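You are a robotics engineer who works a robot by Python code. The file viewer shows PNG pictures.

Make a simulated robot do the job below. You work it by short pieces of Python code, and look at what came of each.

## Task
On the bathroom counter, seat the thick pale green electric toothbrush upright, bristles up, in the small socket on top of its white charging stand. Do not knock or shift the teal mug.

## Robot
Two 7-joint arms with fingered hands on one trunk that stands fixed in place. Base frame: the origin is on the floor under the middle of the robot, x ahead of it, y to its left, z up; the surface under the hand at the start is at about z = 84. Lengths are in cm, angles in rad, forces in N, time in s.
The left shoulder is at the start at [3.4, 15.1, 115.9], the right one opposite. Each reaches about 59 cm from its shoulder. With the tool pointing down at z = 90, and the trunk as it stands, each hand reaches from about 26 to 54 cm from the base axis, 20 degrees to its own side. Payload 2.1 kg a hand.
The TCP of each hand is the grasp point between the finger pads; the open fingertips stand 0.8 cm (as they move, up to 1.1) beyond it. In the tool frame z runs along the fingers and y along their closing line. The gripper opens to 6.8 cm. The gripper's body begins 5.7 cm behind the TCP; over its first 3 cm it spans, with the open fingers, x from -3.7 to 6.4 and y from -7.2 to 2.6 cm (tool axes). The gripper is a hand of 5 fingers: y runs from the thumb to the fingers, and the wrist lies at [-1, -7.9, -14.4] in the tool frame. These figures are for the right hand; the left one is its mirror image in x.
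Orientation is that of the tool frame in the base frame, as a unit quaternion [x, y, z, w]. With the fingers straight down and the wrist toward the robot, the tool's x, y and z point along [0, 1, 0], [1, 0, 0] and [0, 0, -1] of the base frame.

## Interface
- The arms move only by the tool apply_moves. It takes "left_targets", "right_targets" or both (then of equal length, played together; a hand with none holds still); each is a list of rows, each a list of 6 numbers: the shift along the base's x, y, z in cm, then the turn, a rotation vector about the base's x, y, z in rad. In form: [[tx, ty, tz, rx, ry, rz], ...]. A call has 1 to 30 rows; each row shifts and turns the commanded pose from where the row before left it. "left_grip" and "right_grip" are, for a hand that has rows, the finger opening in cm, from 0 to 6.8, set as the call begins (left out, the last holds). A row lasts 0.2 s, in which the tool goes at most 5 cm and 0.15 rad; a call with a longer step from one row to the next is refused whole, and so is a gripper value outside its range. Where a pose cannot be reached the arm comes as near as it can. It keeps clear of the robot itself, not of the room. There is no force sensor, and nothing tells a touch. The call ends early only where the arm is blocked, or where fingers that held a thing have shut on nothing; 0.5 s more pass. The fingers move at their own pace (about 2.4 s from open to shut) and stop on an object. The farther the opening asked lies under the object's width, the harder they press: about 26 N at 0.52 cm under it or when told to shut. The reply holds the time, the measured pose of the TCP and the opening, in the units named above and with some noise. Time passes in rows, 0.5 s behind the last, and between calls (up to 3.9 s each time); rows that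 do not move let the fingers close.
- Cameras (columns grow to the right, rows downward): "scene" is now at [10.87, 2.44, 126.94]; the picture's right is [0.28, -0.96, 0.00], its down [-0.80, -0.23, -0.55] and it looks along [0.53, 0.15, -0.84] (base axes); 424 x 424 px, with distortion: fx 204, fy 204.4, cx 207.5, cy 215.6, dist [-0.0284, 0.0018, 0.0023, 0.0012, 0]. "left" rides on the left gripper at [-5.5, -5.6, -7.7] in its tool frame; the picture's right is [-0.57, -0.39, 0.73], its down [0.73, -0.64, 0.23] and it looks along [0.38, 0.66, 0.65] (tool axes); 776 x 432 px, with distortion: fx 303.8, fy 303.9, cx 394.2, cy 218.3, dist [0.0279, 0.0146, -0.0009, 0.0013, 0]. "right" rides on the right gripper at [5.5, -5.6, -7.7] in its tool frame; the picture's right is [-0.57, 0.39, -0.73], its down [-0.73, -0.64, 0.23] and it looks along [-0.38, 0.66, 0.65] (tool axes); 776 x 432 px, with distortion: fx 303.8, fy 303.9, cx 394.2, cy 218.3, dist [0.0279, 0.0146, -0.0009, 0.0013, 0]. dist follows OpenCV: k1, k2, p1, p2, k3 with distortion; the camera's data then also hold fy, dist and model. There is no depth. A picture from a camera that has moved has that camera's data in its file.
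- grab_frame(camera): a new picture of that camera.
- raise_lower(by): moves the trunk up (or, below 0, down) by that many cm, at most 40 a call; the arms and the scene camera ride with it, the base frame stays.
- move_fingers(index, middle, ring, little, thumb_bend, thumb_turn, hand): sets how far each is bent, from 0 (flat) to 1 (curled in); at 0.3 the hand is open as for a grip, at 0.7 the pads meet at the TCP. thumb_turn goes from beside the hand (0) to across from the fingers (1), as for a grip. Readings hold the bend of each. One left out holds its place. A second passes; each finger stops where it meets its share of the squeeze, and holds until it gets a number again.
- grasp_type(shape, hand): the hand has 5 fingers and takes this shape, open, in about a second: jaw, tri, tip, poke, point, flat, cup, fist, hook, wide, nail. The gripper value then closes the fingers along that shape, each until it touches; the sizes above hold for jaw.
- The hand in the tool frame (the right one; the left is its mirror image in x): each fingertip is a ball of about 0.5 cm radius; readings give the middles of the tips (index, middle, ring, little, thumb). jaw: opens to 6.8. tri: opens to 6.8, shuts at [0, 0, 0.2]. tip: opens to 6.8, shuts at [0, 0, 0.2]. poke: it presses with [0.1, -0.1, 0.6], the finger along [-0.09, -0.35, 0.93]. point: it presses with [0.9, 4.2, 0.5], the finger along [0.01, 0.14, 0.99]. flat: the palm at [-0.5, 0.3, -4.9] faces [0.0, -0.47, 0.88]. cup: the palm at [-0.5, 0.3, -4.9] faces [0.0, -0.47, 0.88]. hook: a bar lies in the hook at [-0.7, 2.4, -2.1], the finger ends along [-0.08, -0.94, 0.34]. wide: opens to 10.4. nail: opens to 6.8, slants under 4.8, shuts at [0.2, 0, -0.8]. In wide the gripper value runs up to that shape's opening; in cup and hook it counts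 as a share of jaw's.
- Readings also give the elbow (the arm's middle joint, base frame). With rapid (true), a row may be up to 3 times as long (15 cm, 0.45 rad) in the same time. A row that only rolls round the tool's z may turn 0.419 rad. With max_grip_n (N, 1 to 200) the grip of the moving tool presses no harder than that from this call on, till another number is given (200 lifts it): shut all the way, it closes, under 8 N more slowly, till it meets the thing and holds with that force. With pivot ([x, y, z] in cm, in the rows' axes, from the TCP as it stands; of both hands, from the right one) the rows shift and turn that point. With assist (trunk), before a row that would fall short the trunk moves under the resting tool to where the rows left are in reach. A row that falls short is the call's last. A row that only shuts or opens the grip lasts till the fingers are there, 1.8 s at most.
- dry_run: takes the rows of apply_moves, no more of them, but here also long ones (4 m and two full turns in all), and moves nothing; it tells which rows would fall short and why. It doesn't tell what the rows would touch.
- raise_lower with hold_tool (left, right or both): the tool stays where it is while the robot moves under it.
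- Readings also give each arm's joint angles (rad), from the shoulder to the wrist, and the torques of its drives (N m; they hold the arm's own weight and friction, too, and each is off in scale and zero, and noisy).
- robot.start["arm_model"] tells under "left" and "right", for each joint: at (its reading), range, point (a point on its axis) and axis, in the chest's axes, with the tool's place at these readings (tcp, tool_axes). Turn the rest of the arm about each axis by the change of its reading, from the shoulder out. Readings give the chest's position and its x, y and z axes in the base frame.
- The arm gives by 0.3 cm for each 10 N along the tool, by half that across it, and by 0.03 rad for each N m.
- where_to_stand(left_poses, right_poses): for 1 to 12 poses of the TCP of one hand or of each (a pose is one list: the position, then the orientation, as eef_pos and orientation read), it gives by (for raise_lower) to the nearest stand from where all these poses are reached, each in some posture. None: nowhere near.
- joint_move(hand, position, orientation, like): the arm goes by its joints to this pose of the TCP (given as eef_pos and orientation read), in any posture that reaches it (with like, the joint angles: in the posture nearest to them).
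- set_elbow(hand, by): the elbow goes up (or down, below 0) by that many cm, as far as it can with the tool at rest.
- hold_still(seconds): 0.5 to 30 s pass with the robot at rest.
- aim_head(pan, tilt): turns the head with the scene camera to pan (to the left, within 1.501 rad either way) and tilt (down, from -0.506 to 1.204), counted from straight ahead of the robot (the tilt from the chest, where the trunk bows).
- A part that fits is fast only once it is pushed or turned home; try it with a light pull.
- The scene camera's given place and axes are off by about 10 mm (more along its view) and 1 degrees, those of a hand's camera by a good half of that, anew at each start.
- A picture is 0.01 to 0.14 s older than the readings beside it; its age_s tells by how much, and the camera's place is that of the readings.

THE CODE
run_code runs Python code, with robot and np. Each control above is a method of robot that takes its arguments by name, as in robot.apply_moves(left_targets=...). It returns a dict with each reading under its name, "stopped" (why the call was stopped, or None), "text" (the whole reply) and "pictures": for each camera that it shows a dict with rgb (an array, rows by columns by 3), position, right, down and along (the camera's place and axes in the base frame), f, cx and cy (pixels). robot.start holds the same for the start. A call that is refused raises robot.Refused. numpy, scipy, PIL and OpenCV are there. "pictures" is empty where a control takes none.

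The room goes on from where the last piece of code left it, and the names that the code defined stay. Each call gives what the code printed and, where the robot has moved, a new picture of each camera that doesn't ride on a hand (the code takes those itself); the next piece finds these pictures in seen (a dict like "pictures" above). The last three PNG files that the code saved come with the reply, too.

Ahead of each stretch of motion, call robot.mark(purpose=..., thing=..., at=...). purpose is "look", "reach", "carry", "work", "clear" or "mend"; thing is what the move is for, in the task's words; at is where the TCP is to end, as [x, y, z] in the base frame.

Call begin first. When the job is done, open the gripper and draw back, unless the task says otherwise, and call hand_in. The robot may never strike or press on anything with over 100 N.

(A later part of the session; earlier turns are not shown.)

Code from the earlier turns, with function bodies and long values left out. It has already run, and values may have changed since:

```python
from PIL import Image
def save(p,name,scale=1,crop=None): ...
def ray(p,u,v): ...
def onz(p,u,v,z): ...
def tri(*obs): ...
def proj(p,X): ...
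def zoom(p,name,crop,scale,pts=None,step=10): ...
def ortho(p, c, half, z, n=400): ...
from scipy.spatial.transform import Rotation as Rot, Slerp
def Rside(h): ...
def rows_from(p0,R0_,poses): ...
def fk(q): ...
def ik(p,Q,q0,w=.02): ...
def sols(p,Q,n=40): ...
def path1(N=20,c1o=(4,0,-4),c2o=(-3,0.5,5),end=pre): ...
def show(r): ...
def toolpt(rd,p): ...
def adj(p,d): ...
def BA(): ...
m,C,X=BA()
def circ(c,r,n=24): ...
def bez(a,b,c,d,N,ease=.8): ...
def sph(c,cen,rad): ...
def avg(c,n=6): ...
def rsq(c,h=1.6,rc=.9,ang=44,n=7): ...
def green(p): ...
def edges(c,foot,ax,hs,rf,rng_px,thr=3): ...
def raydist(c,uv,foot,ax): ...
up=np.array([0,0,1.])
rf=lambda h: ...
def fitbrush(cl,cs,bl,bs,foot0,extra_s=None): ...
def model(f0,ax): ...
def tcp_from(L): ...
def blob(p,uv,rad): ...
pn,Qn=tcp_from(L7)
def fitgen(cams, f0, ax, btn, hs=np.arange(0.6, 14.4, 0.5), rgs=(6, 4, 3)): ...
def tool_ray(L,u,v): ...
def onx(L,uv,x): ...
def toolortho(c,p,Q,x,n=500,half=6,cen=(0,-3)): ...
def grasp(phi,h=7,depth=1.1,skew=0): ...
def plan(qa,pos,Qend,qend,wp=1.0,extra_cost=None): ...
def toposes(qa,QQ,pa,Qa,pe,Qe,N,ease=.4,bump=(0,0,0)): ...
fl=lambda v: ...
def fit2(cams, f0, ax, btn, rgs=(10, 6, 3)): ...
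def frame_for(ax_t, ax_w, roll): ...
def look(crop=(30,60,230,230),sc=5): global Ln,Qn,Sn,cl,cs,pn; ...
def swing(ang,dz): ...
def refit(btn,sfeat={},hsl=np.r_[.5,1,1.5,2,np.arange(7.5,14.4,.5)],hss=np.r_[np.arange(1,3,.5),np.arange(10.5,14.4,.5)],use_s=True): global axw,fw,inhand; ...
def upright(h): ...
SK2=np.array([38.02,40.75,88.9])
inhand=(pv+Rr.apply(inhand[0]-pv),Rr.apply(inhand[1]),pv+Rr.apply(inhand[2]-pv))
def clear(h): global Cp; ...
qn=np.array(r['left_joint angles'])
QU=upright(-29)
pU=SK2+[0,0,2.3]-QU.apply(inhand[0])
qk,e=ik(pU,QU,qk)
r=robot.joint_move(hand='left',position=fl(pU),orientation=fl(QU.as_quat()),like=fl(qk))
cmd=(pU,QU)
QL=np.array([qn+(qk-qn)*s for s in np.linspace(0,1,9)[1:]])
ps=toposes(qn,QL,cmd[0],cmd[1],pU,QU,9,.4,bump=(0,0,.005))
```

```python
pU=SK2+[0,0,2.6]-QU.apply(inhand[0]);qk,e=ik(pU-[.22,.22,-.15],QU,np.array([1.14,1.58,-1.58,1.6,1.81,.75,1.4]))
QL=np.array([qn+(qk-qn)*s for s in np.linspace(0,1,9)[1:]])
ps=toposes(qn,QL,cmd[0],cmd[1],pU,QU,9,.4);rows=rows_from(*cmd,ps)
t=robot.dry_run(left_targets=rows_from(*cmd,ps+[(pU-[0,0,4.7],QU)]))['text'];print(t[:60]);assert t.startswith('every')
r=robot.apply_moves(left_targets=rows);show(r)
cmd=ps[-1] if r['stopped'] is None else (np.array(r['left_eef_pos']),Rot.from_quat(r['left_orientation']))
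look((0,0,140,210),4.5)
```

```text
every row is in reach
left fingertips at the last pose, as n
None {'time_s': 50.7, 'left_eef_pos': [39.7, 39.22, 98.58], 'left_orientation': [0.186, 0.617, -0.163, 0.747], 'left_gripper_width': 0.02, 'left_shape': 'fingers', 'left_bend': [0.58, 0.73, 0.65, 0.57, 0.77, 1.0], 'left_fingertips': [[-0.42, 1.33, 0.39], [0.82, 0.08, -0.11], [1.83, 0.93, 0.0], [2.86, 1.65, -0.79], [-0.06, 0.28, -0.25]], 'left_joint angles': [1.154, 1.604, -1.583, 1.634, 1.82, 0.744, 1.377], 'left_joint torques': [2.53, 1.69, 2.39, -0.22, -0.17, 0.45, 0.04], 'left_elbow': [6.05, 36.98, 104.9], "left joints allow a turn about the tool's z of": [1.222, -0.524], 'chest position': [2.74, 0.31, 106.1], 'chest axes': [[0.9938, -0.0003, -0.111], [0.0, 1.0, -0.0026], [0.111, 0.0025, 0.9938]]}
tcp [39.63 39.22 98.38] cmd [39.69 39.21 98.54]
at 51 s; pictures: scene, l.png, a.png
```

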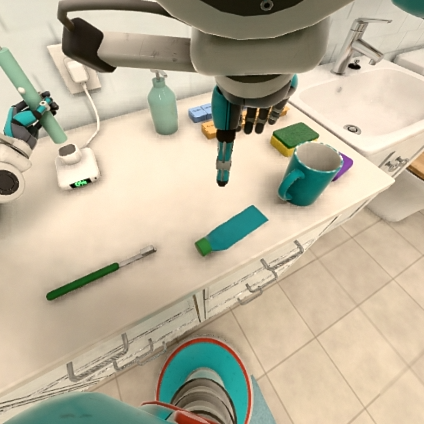

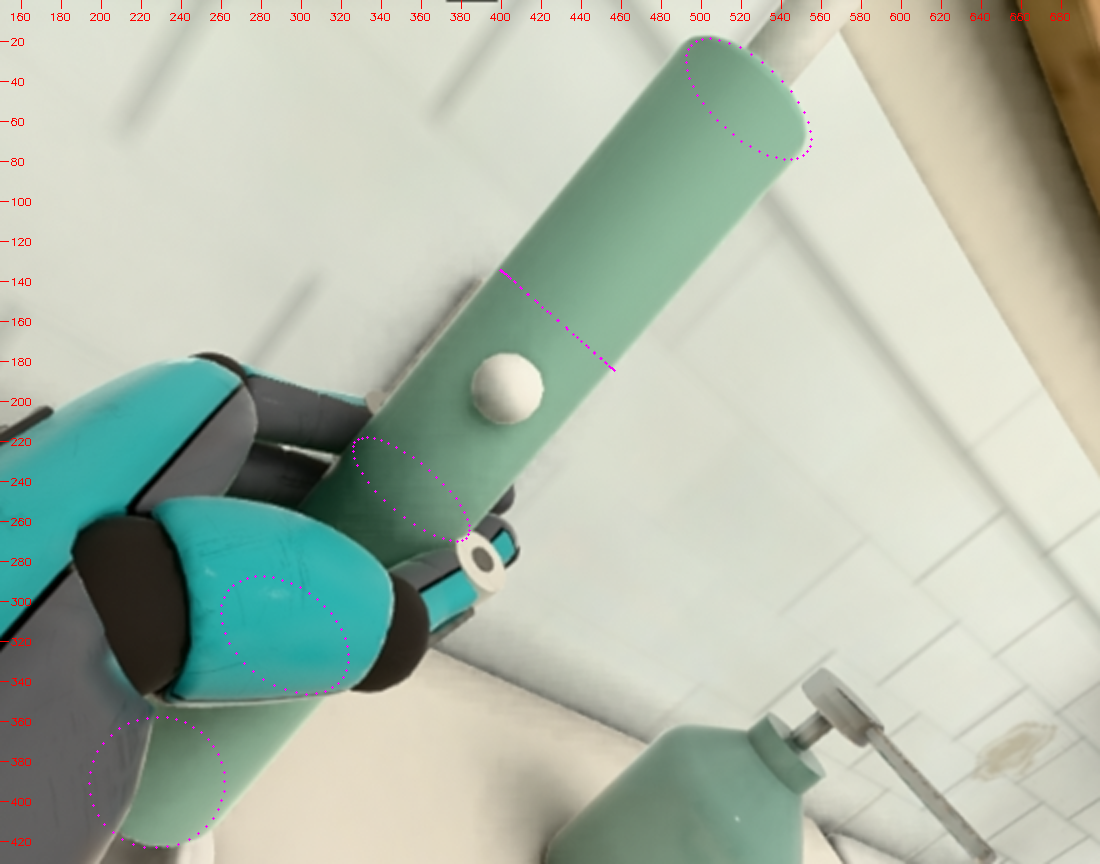

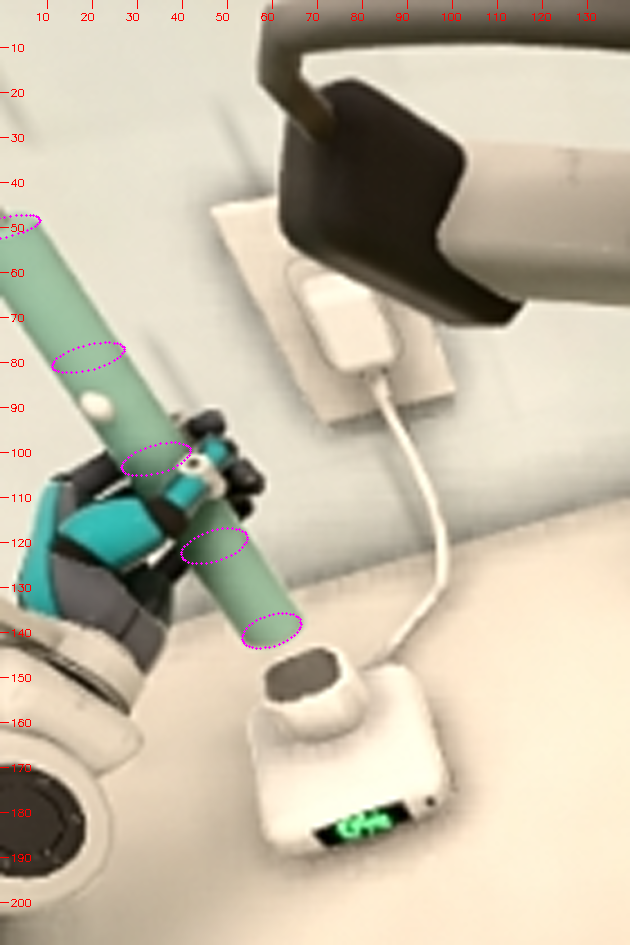

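```python
HS=np.r_[np.arange(.6,3.6,.5),np.arange(8.5,12.6,.5)]
refit((403,193),{'btn':(21,89.7)},hss=HS)
print('socket by scene',onz(cs,66.7,149.4,88.9))
d=SK2+[0,0,.4]-fw;print(d)
ps=[(cmd[0]+d*s,cmd[1]) for s in (.15,.4,.68,.9,1)]
r=robot.apply_moves(left_targets=rows_from(*cmd,ps));show(r);cmd=ps[-1]
look((0,40,120,210),6)
bs=blob(Sn,proj(cs,pn+Qn.apply(inhand[2]))[0],4);print(bs)
refit((403,193),{},hss=HS)
Image.fromarray(np.vstack([np.hstack([ortho(c,SK2[:2],3,z,500) for z in (88.9,fw[2])]) for c in (cl,cs)])).save('b.png')
```

```text
[32, 29] med 0.15 foot [38.08 40.74 91.34] ax [-0.014, 0.004, 1.0] [{'btn': [0.1, -0.0]}, {'btn': [-0.1, 0.2]}]
inhand [ 6.6   0.08 -3.26] [-0.985, 0.072, 0.156] [-3.35 -0.12 -2.41]
socket by scene [38.02 40.81 88.9 ]
[-0.06  0.01 -2.04]
None {'time_s': 51.8, 'left_eef_pos': [39.75, 39.25, 96.43], 'left_orientation': [0.185, 0.617, -0.164, 0.747], 'left_gripper_width': 0.02, 'left_shape': 'fingers', 'left_bend': [0.58, 0.73, 0.65, 0.57, 0.77, 1.0], 'left_fingertips': [[-0.42, 1.33, 0.39], [0.82, 0.08, -0.11], [1.83, 0.93, 0.0], [2.86, 1.65, -0.79], [-0.06, 0.28, -0.25]], 'left_joint angles': [1.108, 1.553, -1.614, 1.578, 1.794, 0.815, 1.41], 'left_joint torques': [2.55, 1.81, 2.24, -0.22, -0.19, 0.46, 0.07], 'left_elbow': [6.98, 36.81, 104.21], "left joints allow a turn about the tool's z of": [1.222, -0.698], 'chest position': [2.76, 0.31, 106.1], 'chest axes': [[0.9938, -0.0003, -0.1112], [0.0, 1.0, -0.0025], [0.1112, 0.0025, 0.9938]]}
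tcp [39.78 39.21 96.46] cmd [39.63 39.22 96.49]
[ 28.94 103.77]
[32, 29] med 0.38 foot [38.1  40.73 89.44] ax [-0.011, 0.002, 1.0] [{'btn': [-0.0, 0.0]}, {}]
inhand [ 6.57  0.   -3.35] [-0.985, 0.072, 0.158] [-3.38 -0.19 -2.48]
at 52 s; pictures: scene, a.png, l.png, b.png
```

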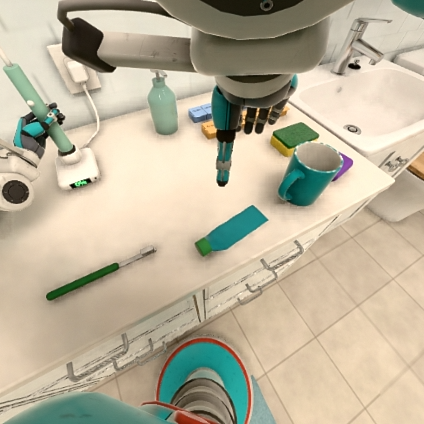

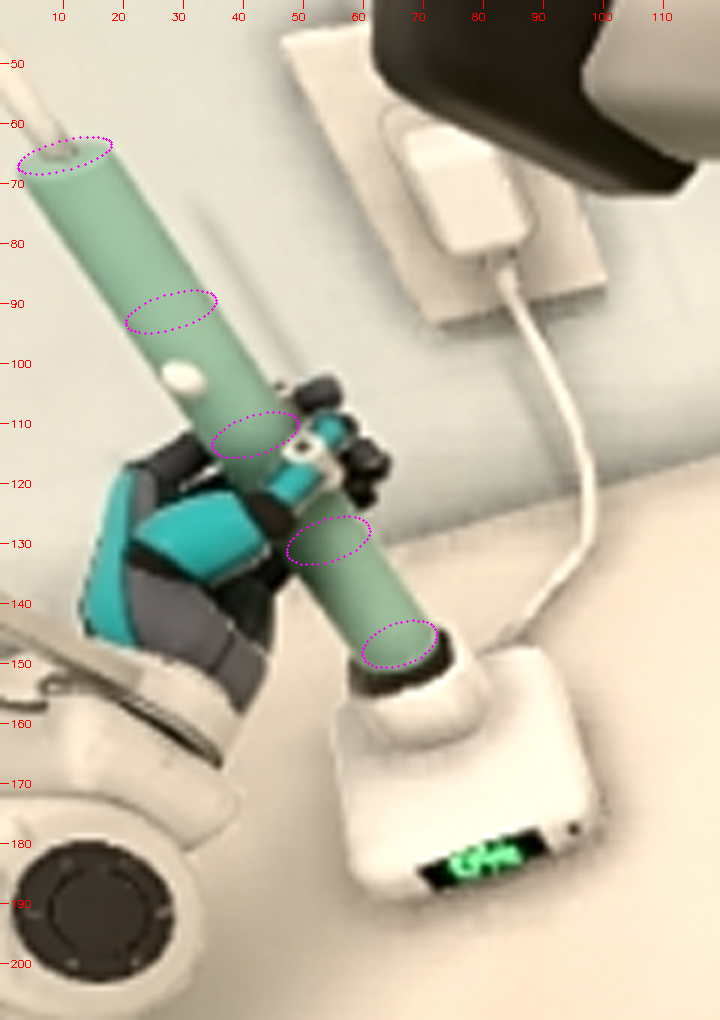

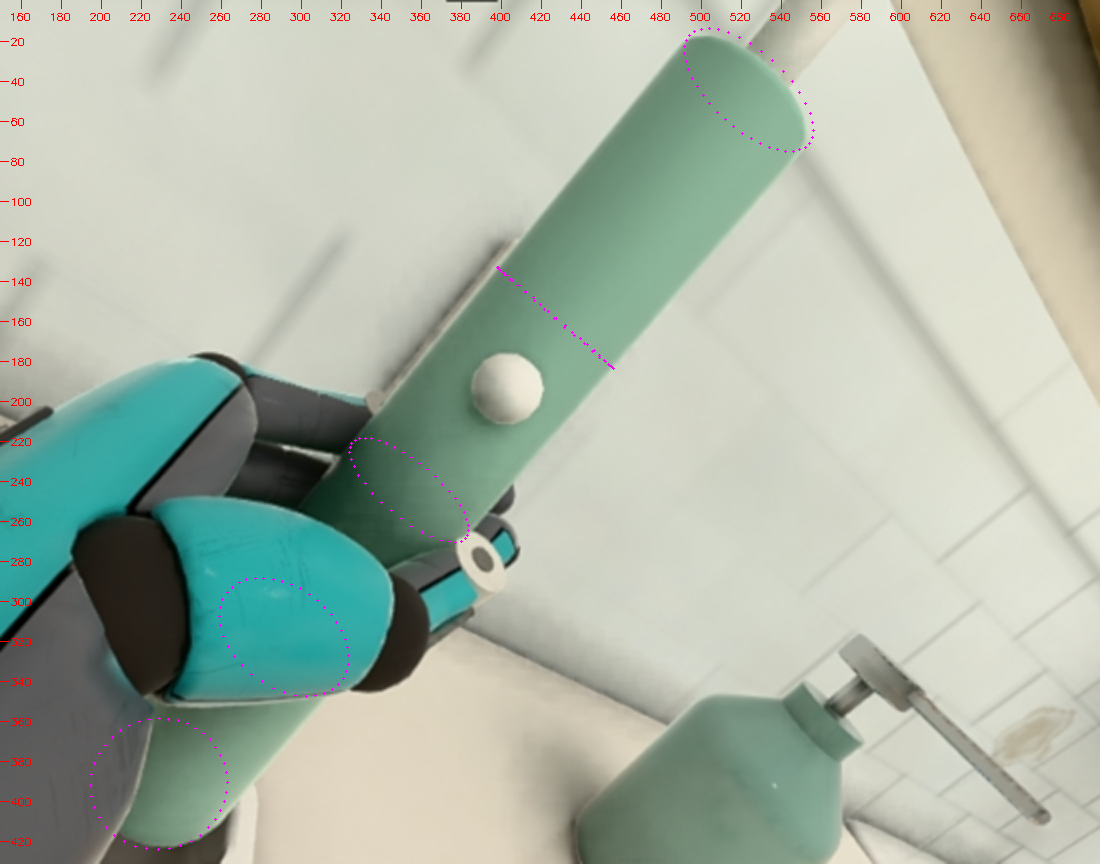

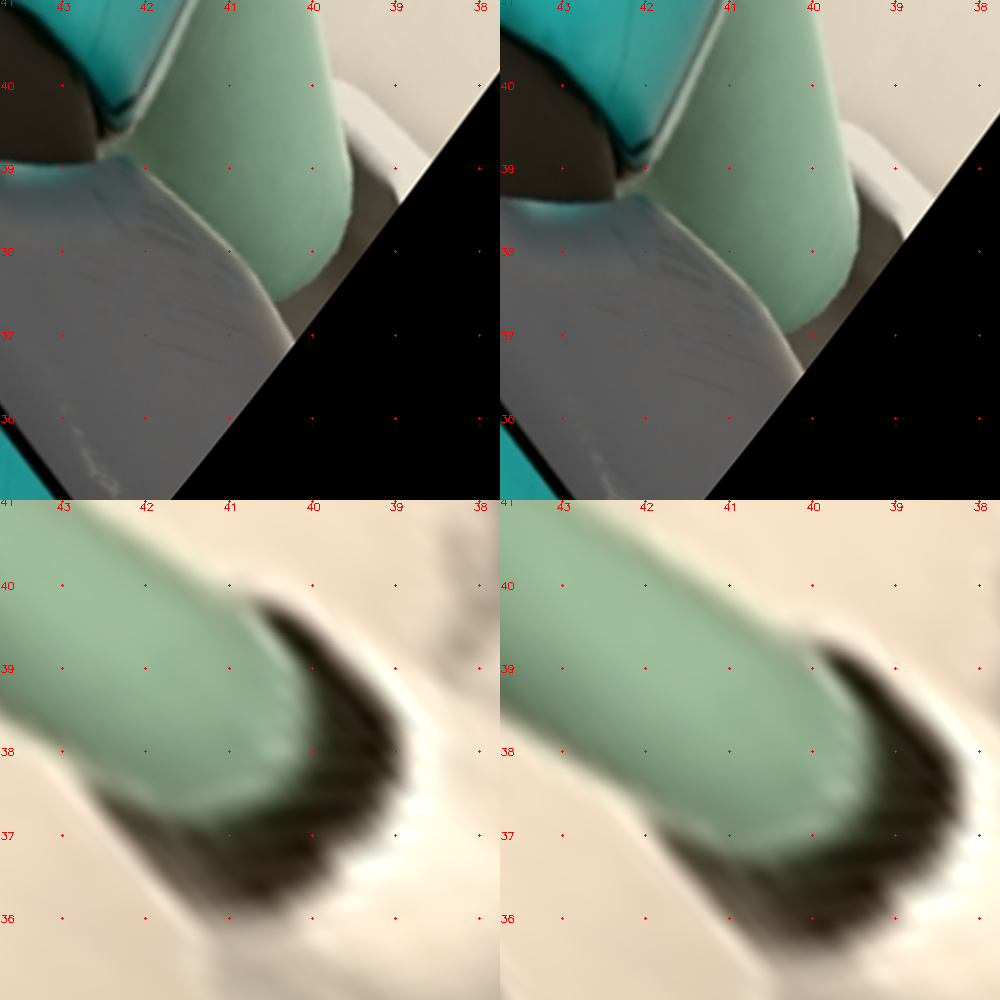

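```python
d=np.array([-.05,.02,-1.45])
ps=[(cmd[0]+d*s,cmd[1]) for s in (.12,.3,.5,.7,.88,1)]
r=robot.apply_moves(left_targets=rows_from(*cmd,ps));show(r);cmd=ps[-1]
look((0,40,120,230),5.5)
refit(blob(Ln,(403,193),21),{},hss=np.r_[np.arange(1.6,3.6,.5),np.arange(8.5,13.6,.5)])
```

```text
None {'time_s': 53.3, 'left_eef_pos': [39.67, 39.04, 94.97], 'left_orientation': [0.185, 0.617, -0.164, 0.747], 'left_gripper_width': 0.02, 'left_shape': 'fingers', 'left_bend': [0.58, 0.73, 0.65, 0.57, 0.77, 1.0], 'left_fingertips': [[-0.42, 1.33, 0.39], [0.82, 0.08, -0.11], [1.83, 0.93, 0.0], [2.86, 1.65, -0.79], [-0.06, 0.28, -0.25]], 'left_joint angles': [1.075, 1.515, -1.634, 1.536, 1.784, 0.867, 1.429], 'left_joint torques': [2.65, 2.58, 2.19, 0.14, -0.19, 0.43, 0.07], 'left_elbow': [7.23, 36.62, 103.68], "left joints allow a turn about the tool's z of": [1.047, -0.698], 'chest position': [2.76, 0.3, 106.1], 'chest axes': [[0.9938, -0.0003, -0.1112], [0.0, 1.0, -0.0025], [0.1112, 0.0025, 0.9938]]}
tcp [39.76 39.1  94.92] cmd [39.58 39.24 95.04]
[32, 29] med 0.45 foot [38.07 40.61 87.91] ax [-0.014, 0.001, 1.0] [{'btn': [-0.0, 0.0]}, {}]
inhand [ 6.55 -0.   -3.37] [-0.985, 0.07, 0.157] [-3.39 -0.24 -2.48]
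at 53 s; pictures: scene, a.png, l.png
```

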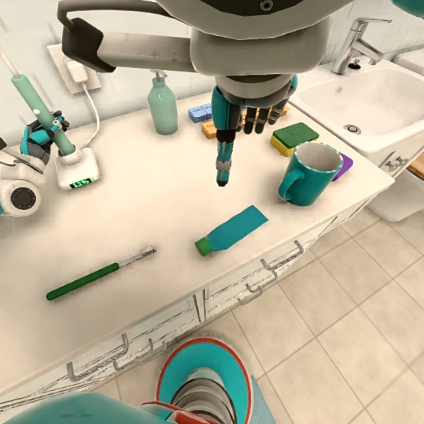

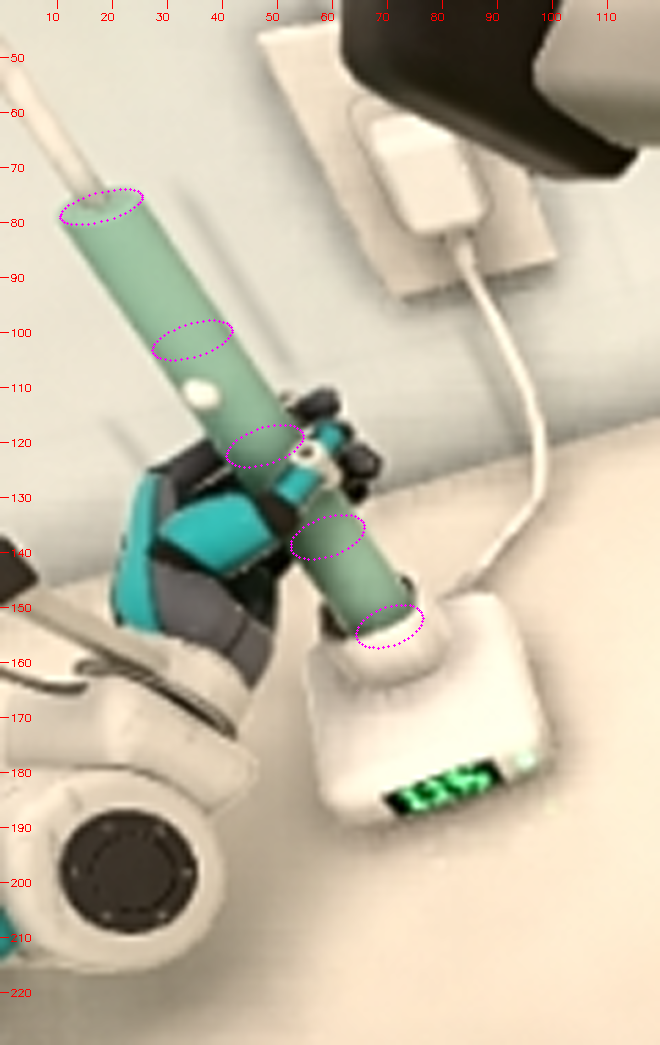

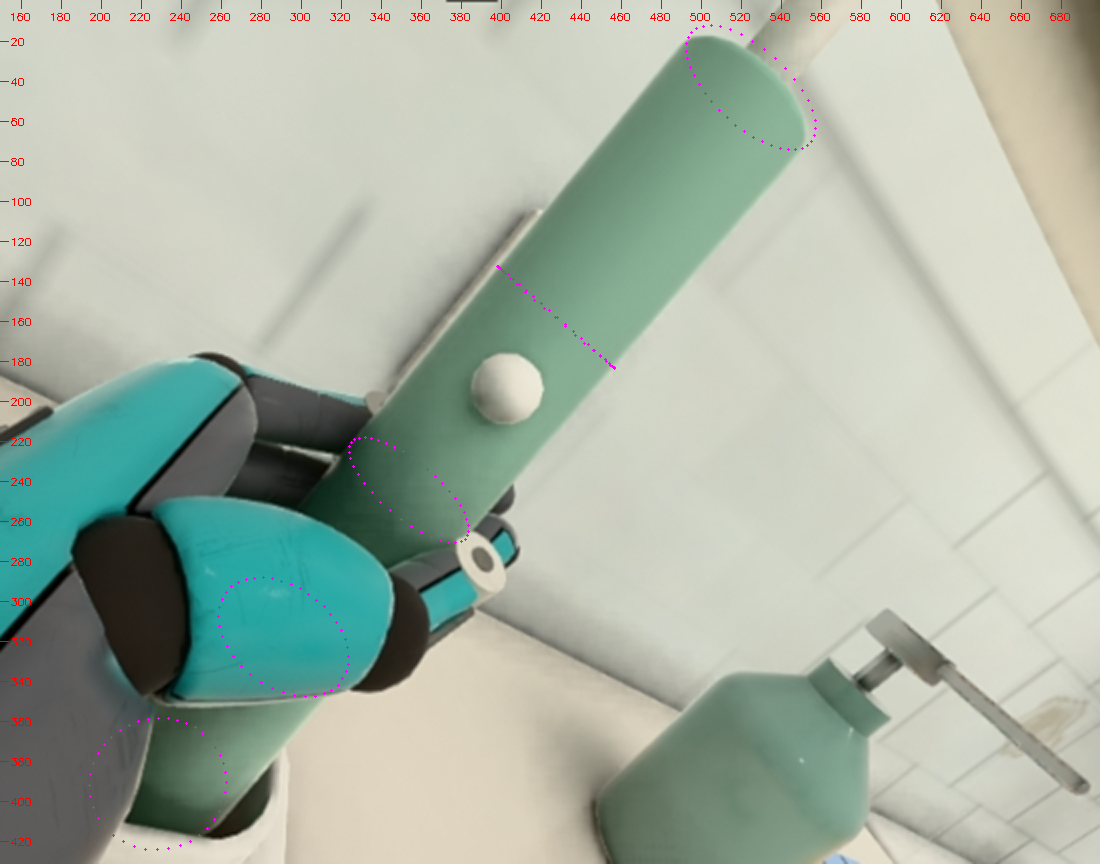

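```python
b_before=blob(Ln,(403,193),21)
d=np.array([-.02,.08,-1.15])
ps=[(cmd[0]+d*s,cmd[1]) for s in (.15,.38,.6,.78,.91,1)]
r=robot.apply_moves(left_targets=rows_from(*cmd,ps));show(r);cmd=ps[-1]
look((0,40,120,230),5.5)
b=blob(Ln,(403,193),21);print(b_before,b)
refit(b,{},hss=np.r_[np.arange(2.6,3.6,.5),np.arange(8.5,13.6,.5)])
```

```text
None {'time_s': 54.8, 'left_eef_pos': [39.48, 39.1, 94.01], 'left_orientation': [0.185, 0.617, -0.164, 0.747], 'left_gripper_width': 0.02, 'left_shape': 'fingers', 'left_bend': [0.58, 0.73, 0.65, 0.57, 0.77, 1.0], 'left_fingertips': [[-0.42, 1.33, 0.39], [0.82, 0.08, -0.11], [1.83, 0.93, 0.0], [2.86, 1.65, -0.79], [-0.18, 0.35, -0.24]], 'left_joint angles': [1.049, 1.48, -1.648, 1.492, 1.772, 0.904, 1.452], 'left_joint torques': [1.81, 1.87, 1.41, -0.32, -0.05, 0.04, 0.03], 'left_elbow': [8.17, 36.8, 103.57], "left joints allow a turn about the tool's z of": [1.047, -0.698], 'chest position': [2.74, 0.27, 106.11], 'chest axes': [[0.9938, -0.0003, -0.111], [0.0, 1.0, -0.0021], [0.111, 0.0021, 0.9938]]}
tcp [39.56 39.16 93.83] cmd [39.56 39.32 93.89]
[403.94 193.55] [405.61 192.14]
[31, 25] med 0.2 foot [38.06 40.75 86.85] ax [-0.013, -0.003, 1.0] [{'btn': [-0.0, 0.0]}, {}]
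inhand [ 6.56  0.13 -3.26] [-0.984, 0.071, 0.161] [-3.39 -0.1  -2.33]
at 55 s; pictures: scene, a.png, l.png
```

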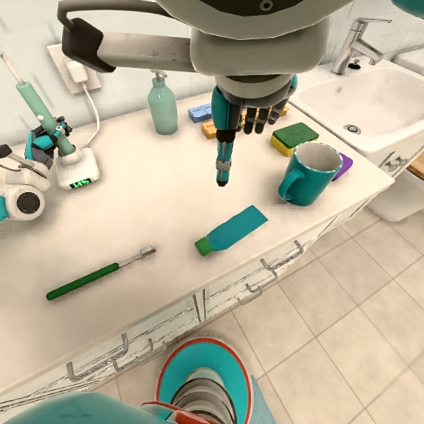

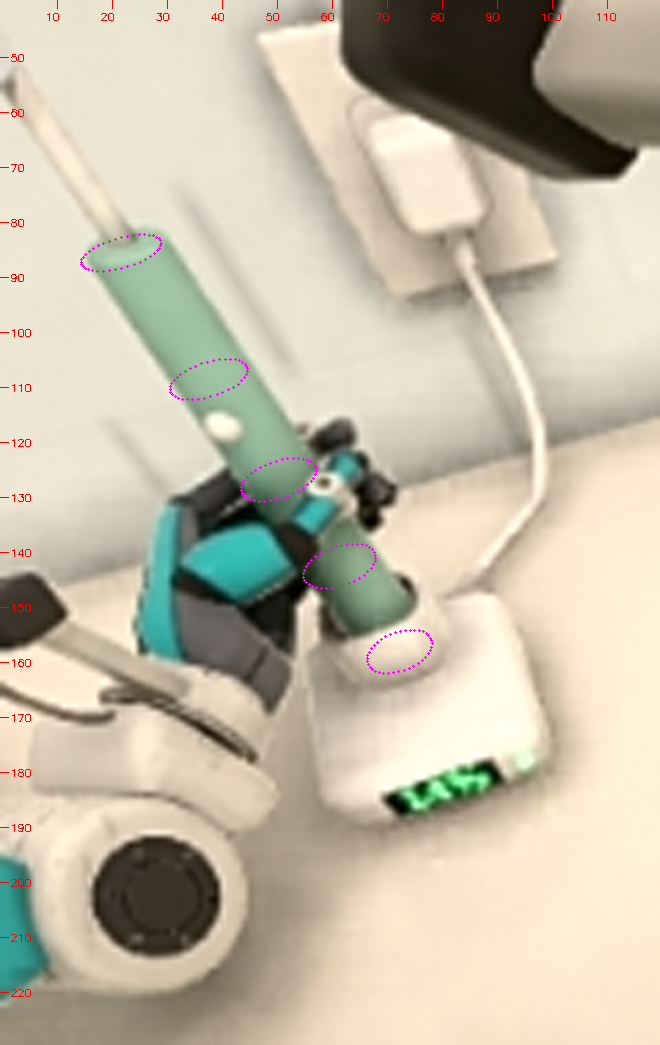

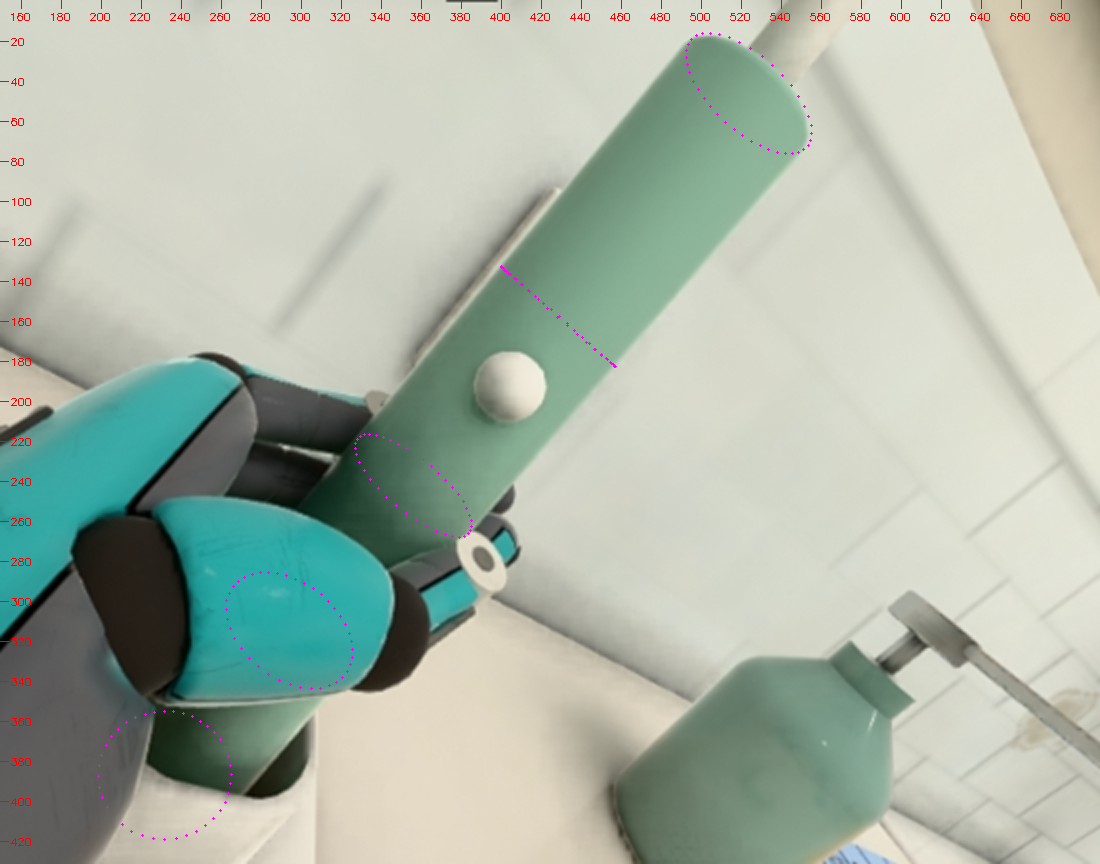

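```python
ctr=np.array([fw[0],fw[1],0]);N=12;ps=[]
for t in np.arange(1,N+1)/N:
    s=.25*t+.75*(3*t*t-2*t**3);Rz=Rot.from_euler('z',22*s,degrees=True);h=np.radians(-29)
    off=-8.5*s*np.array([np.cos(h),np.sin(h),0])+.5*min(1,s*4)*np.array([-np.sin(h),np.cos(h),0])+[0,0,2*s+3.5*s*s]
    ps.append((ctr+Rz.apply(cmd[0]+off-ctr),Rz*cmd[1]))
robot.mark(purpose='clear',thing='pale green electric toothbrush',at=fl(ps[-1][0]))
r=robot.move_fingers(index=.3,middle=.3,ring=.3,little=.3,thumb_bend=.3,hand='left');show(r)
look((0,40,120,230),5.5)
print(robot.dry_run(left_targets=rows_from(*cmd,ps))['text'])
print([p+Q.apply([1,-7.9,-14.4]) for p,Q in ps[2::3]])
```

```text
None {'time_s': 56.0, 'left_eef_pos': [39.46, 39.08, 93.84], 'left_orientation': [0.186, 0.618, -0.164, 0.746], 'left_gripper_width': 6.09, 'left_shape': 'fingers', 'left_bend': [0.31, 0.31, 0.31, 0.31, 0.33, 1.0], 'left_fingertips': [[-0.39, 3.73, 0.28], [0.72, 3.78, 0.28], [1.81, 3.94, 0.01], [2.79, 3.69, -1.27], [0.63, -3.8, 0.09]], 'left_joint angles': [1.049, 1.48, -1.648, 1.492, 1.772, 0.904, 1.452], 'left_joint torques': [2.86, 2.17, 1.93, -0.11, -0.07, 0.26, -0.02], 'left_elbow': [8.17, 36.8, 103.57], 'chest position': [2.74, 0.29, 106.1], 'chest axes': [[0.9938, -0.0002, -0.111], [0.0, 1.0, -0.0023], [0.111, 0.0023, 0.9938]]}
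tcp [39.57 39.17 93.77] cmd [39.56 39.32 93.89]
every row is in reach
left fingertips at the last pose, as now bent (base frame): [[32.1, 45.2, 100.1], [32.4, 45.3, 99.1], [32.4, 45.5, 97.9], [31.3, 45.5, 96.7], [31.4, 37.7, 98.6]]
[array([22.51, 39.22, 90.32]), array([20.27, 38.3 , 91.72]), array([18.04, 36.65, 93.84]), array([16.85, 35.47, 95.34])]
at 56 s; pictures: scene, l.png, a.png
```

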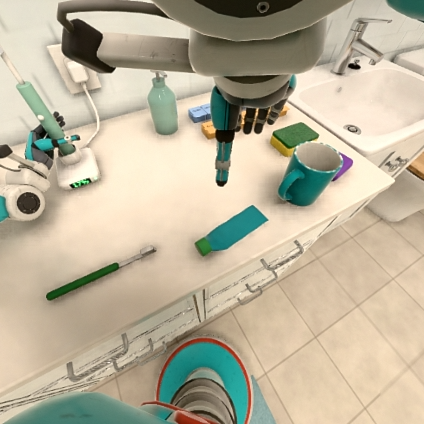

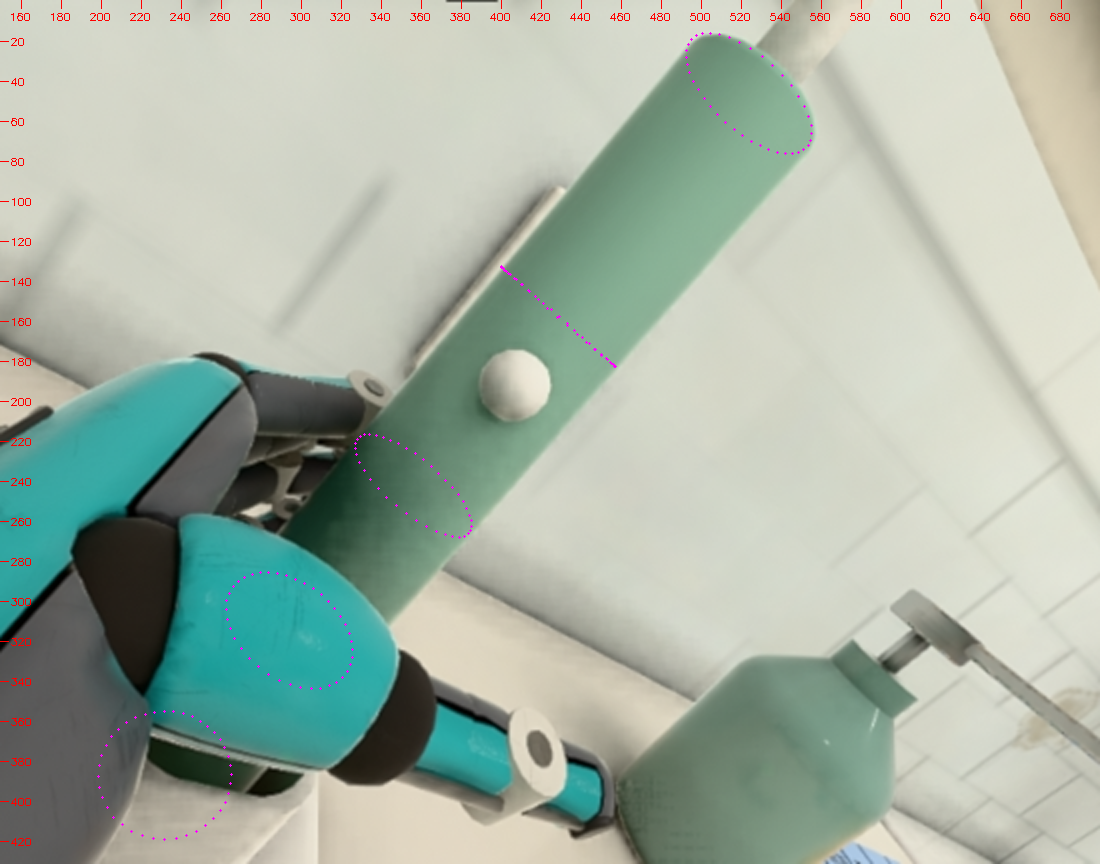

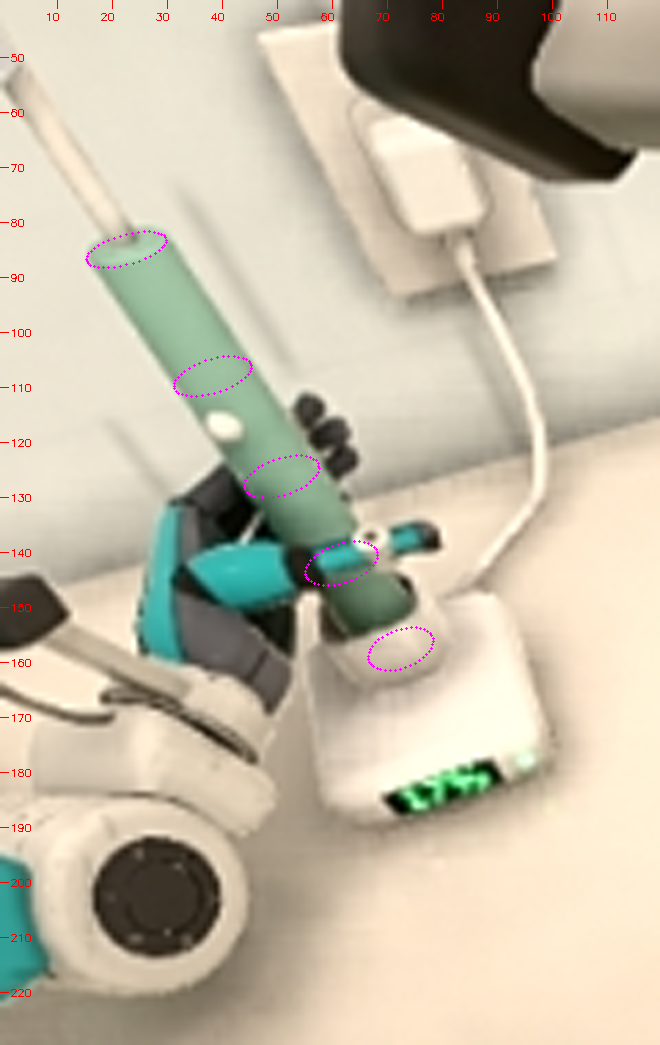

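```python
N=13;ps=[]
for t in np.arange(1,N+1)/N:
    s=.2*t+.8*(3*t*t-2*t**3);Rz=Rot.from_euler('z',27*s,degrees=True);h=np.radians(-29)
    off=-11.5*s*np.array([np.cos(h),np.sin(h),0])+.5*min(1,s*5)*np.array([-np.sin(h),np.cos(h),0])+[0,0,3*s+4.5*s*s]
    ps.append((ctr+Rz.apply(cmd[0]+off-ctr),Rz*cmd[1]))
t=robot.dry_run(left_targets=rows_from(*cmd,ps))['text'];print(t[:50]);assert t.startswith('every')
bw=pn+Qn.apply(inhand[2])
robot.mark(purpose='clear',thing='pale green electric toothbrush',at=fl(ps[-1][0]))
r=robot.apply_moves(left_targets=rows_from(*cmd,ps));show(r);cmd=ps[-1]
Lf=avg('left');Sf=avg('scene');cl=adj(Lf,m['L']);cs=adj(Sf,m['S'])
zoom(cl,'l.png',(0,0,776,432),1.5,proj(cl,model(np.array([38.04,40.75,86.8]),up)),50)
Image.fromarray(np.hstack([ortho(C['S0'],(38,18),34,84,620),ortho(cs,(38,18),34,84,620)])).save('a.png')
zoom(cs,'b.png',(0,30,130,210),5)
```

```text
every row is in reach
left fingertips at the last 
None {'time_s': 59.2, 'left_eef_pos': [28.64, 40.82, 101.45], 'left_orientation': [0.036, 0.644, 0.014, 0.764], 'left_gripper_width': 6.16, 'left_shape': 'fingers', 'left_bend': [0.3, 0.3, 0.31, 0.31, 0.33, 1.0], 'left_fingertips': [[-0.48, 3.73, 0.17], [0.65, 3.93, 0.23], [1.81, 3.94, 0.01], [2.79, 3.69, -1.27], [0.63, -3.8, 0.09]], 'left_joint angles': [1.086, 2.026, -1.651, 2.271, 2.356, 1.194, 0.85], 'left_joint torques': [0.18, 1.61, 1.67, -0.03, -0.41, 0.18, 0.05], 'left_elbow': [-1.83, 36.03, 109.65], "left joints allow a turn about the tool's z of": [6.283, -2.967], 'chest position': [2.72, 0.22, 106.24], 'chest axes': [[0.9939, -0.0002, -0.1101], [0.0, 1.0, -0.0021], [0.1101, 0.0021, 0.9939]]}
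at 59 s; pictures: scene, l.png, a.png, b.png
```

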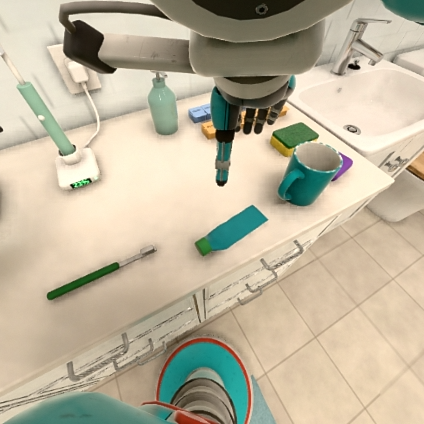

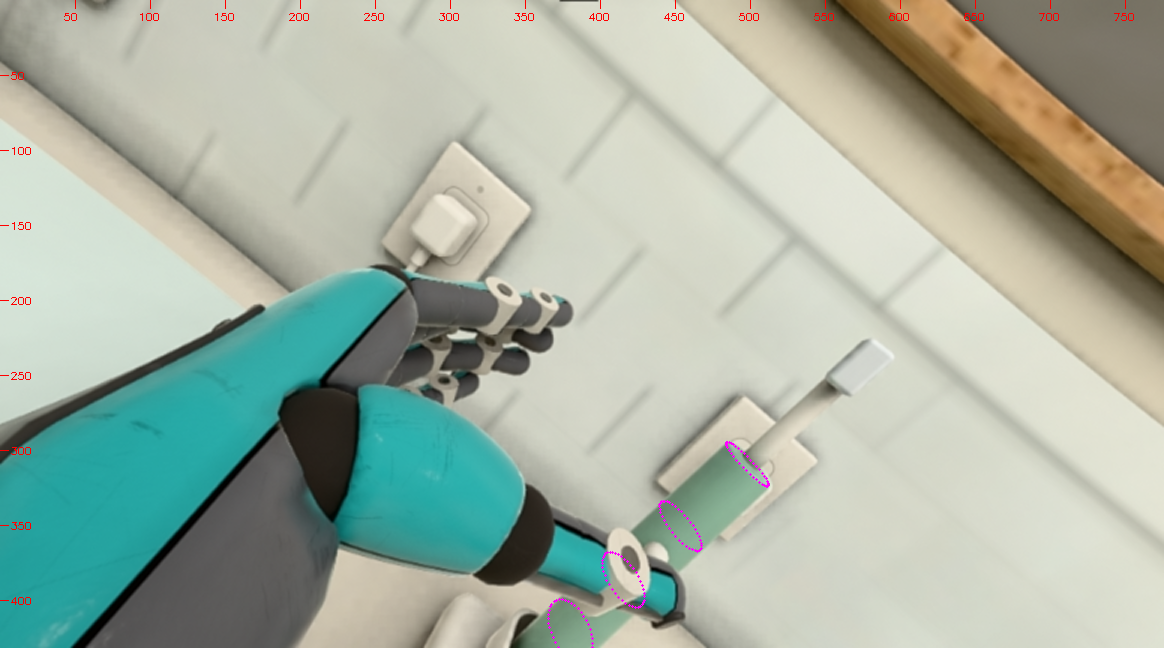

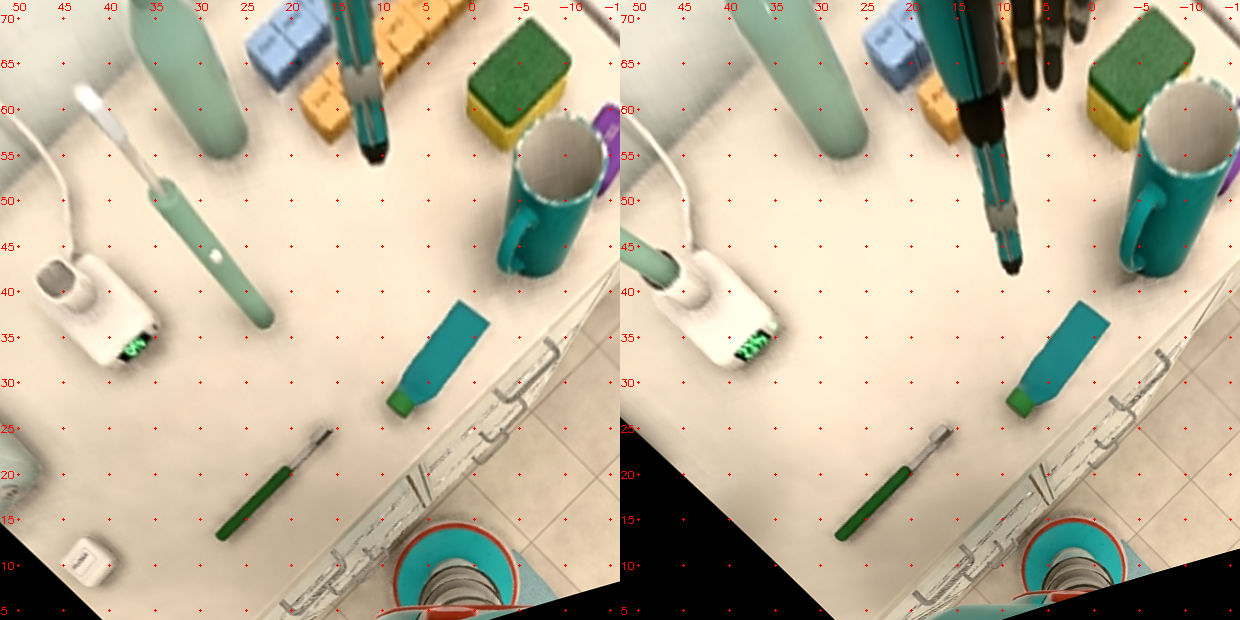

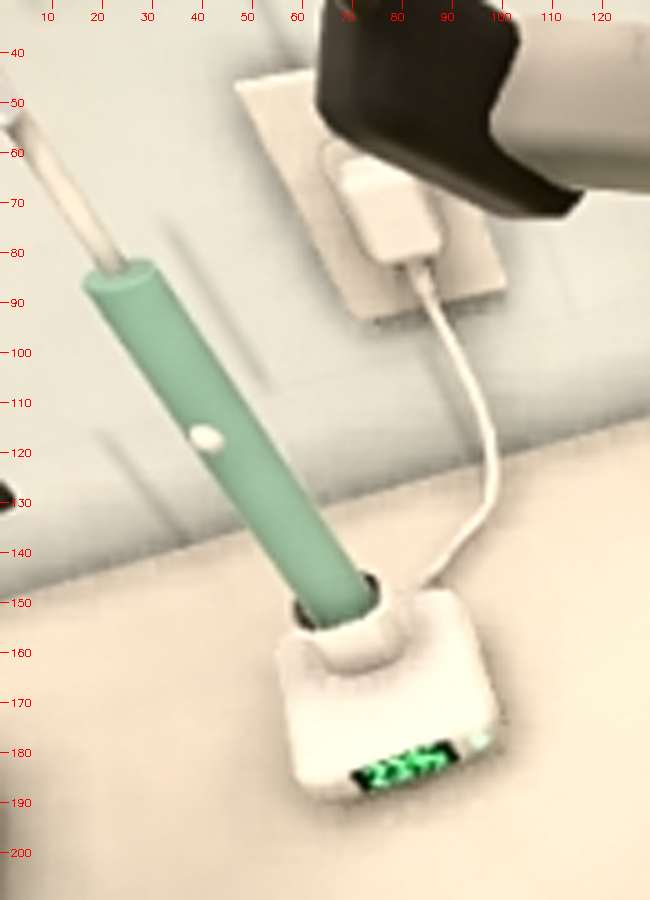

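Request:
hand_in()

```text
Handed in.
```

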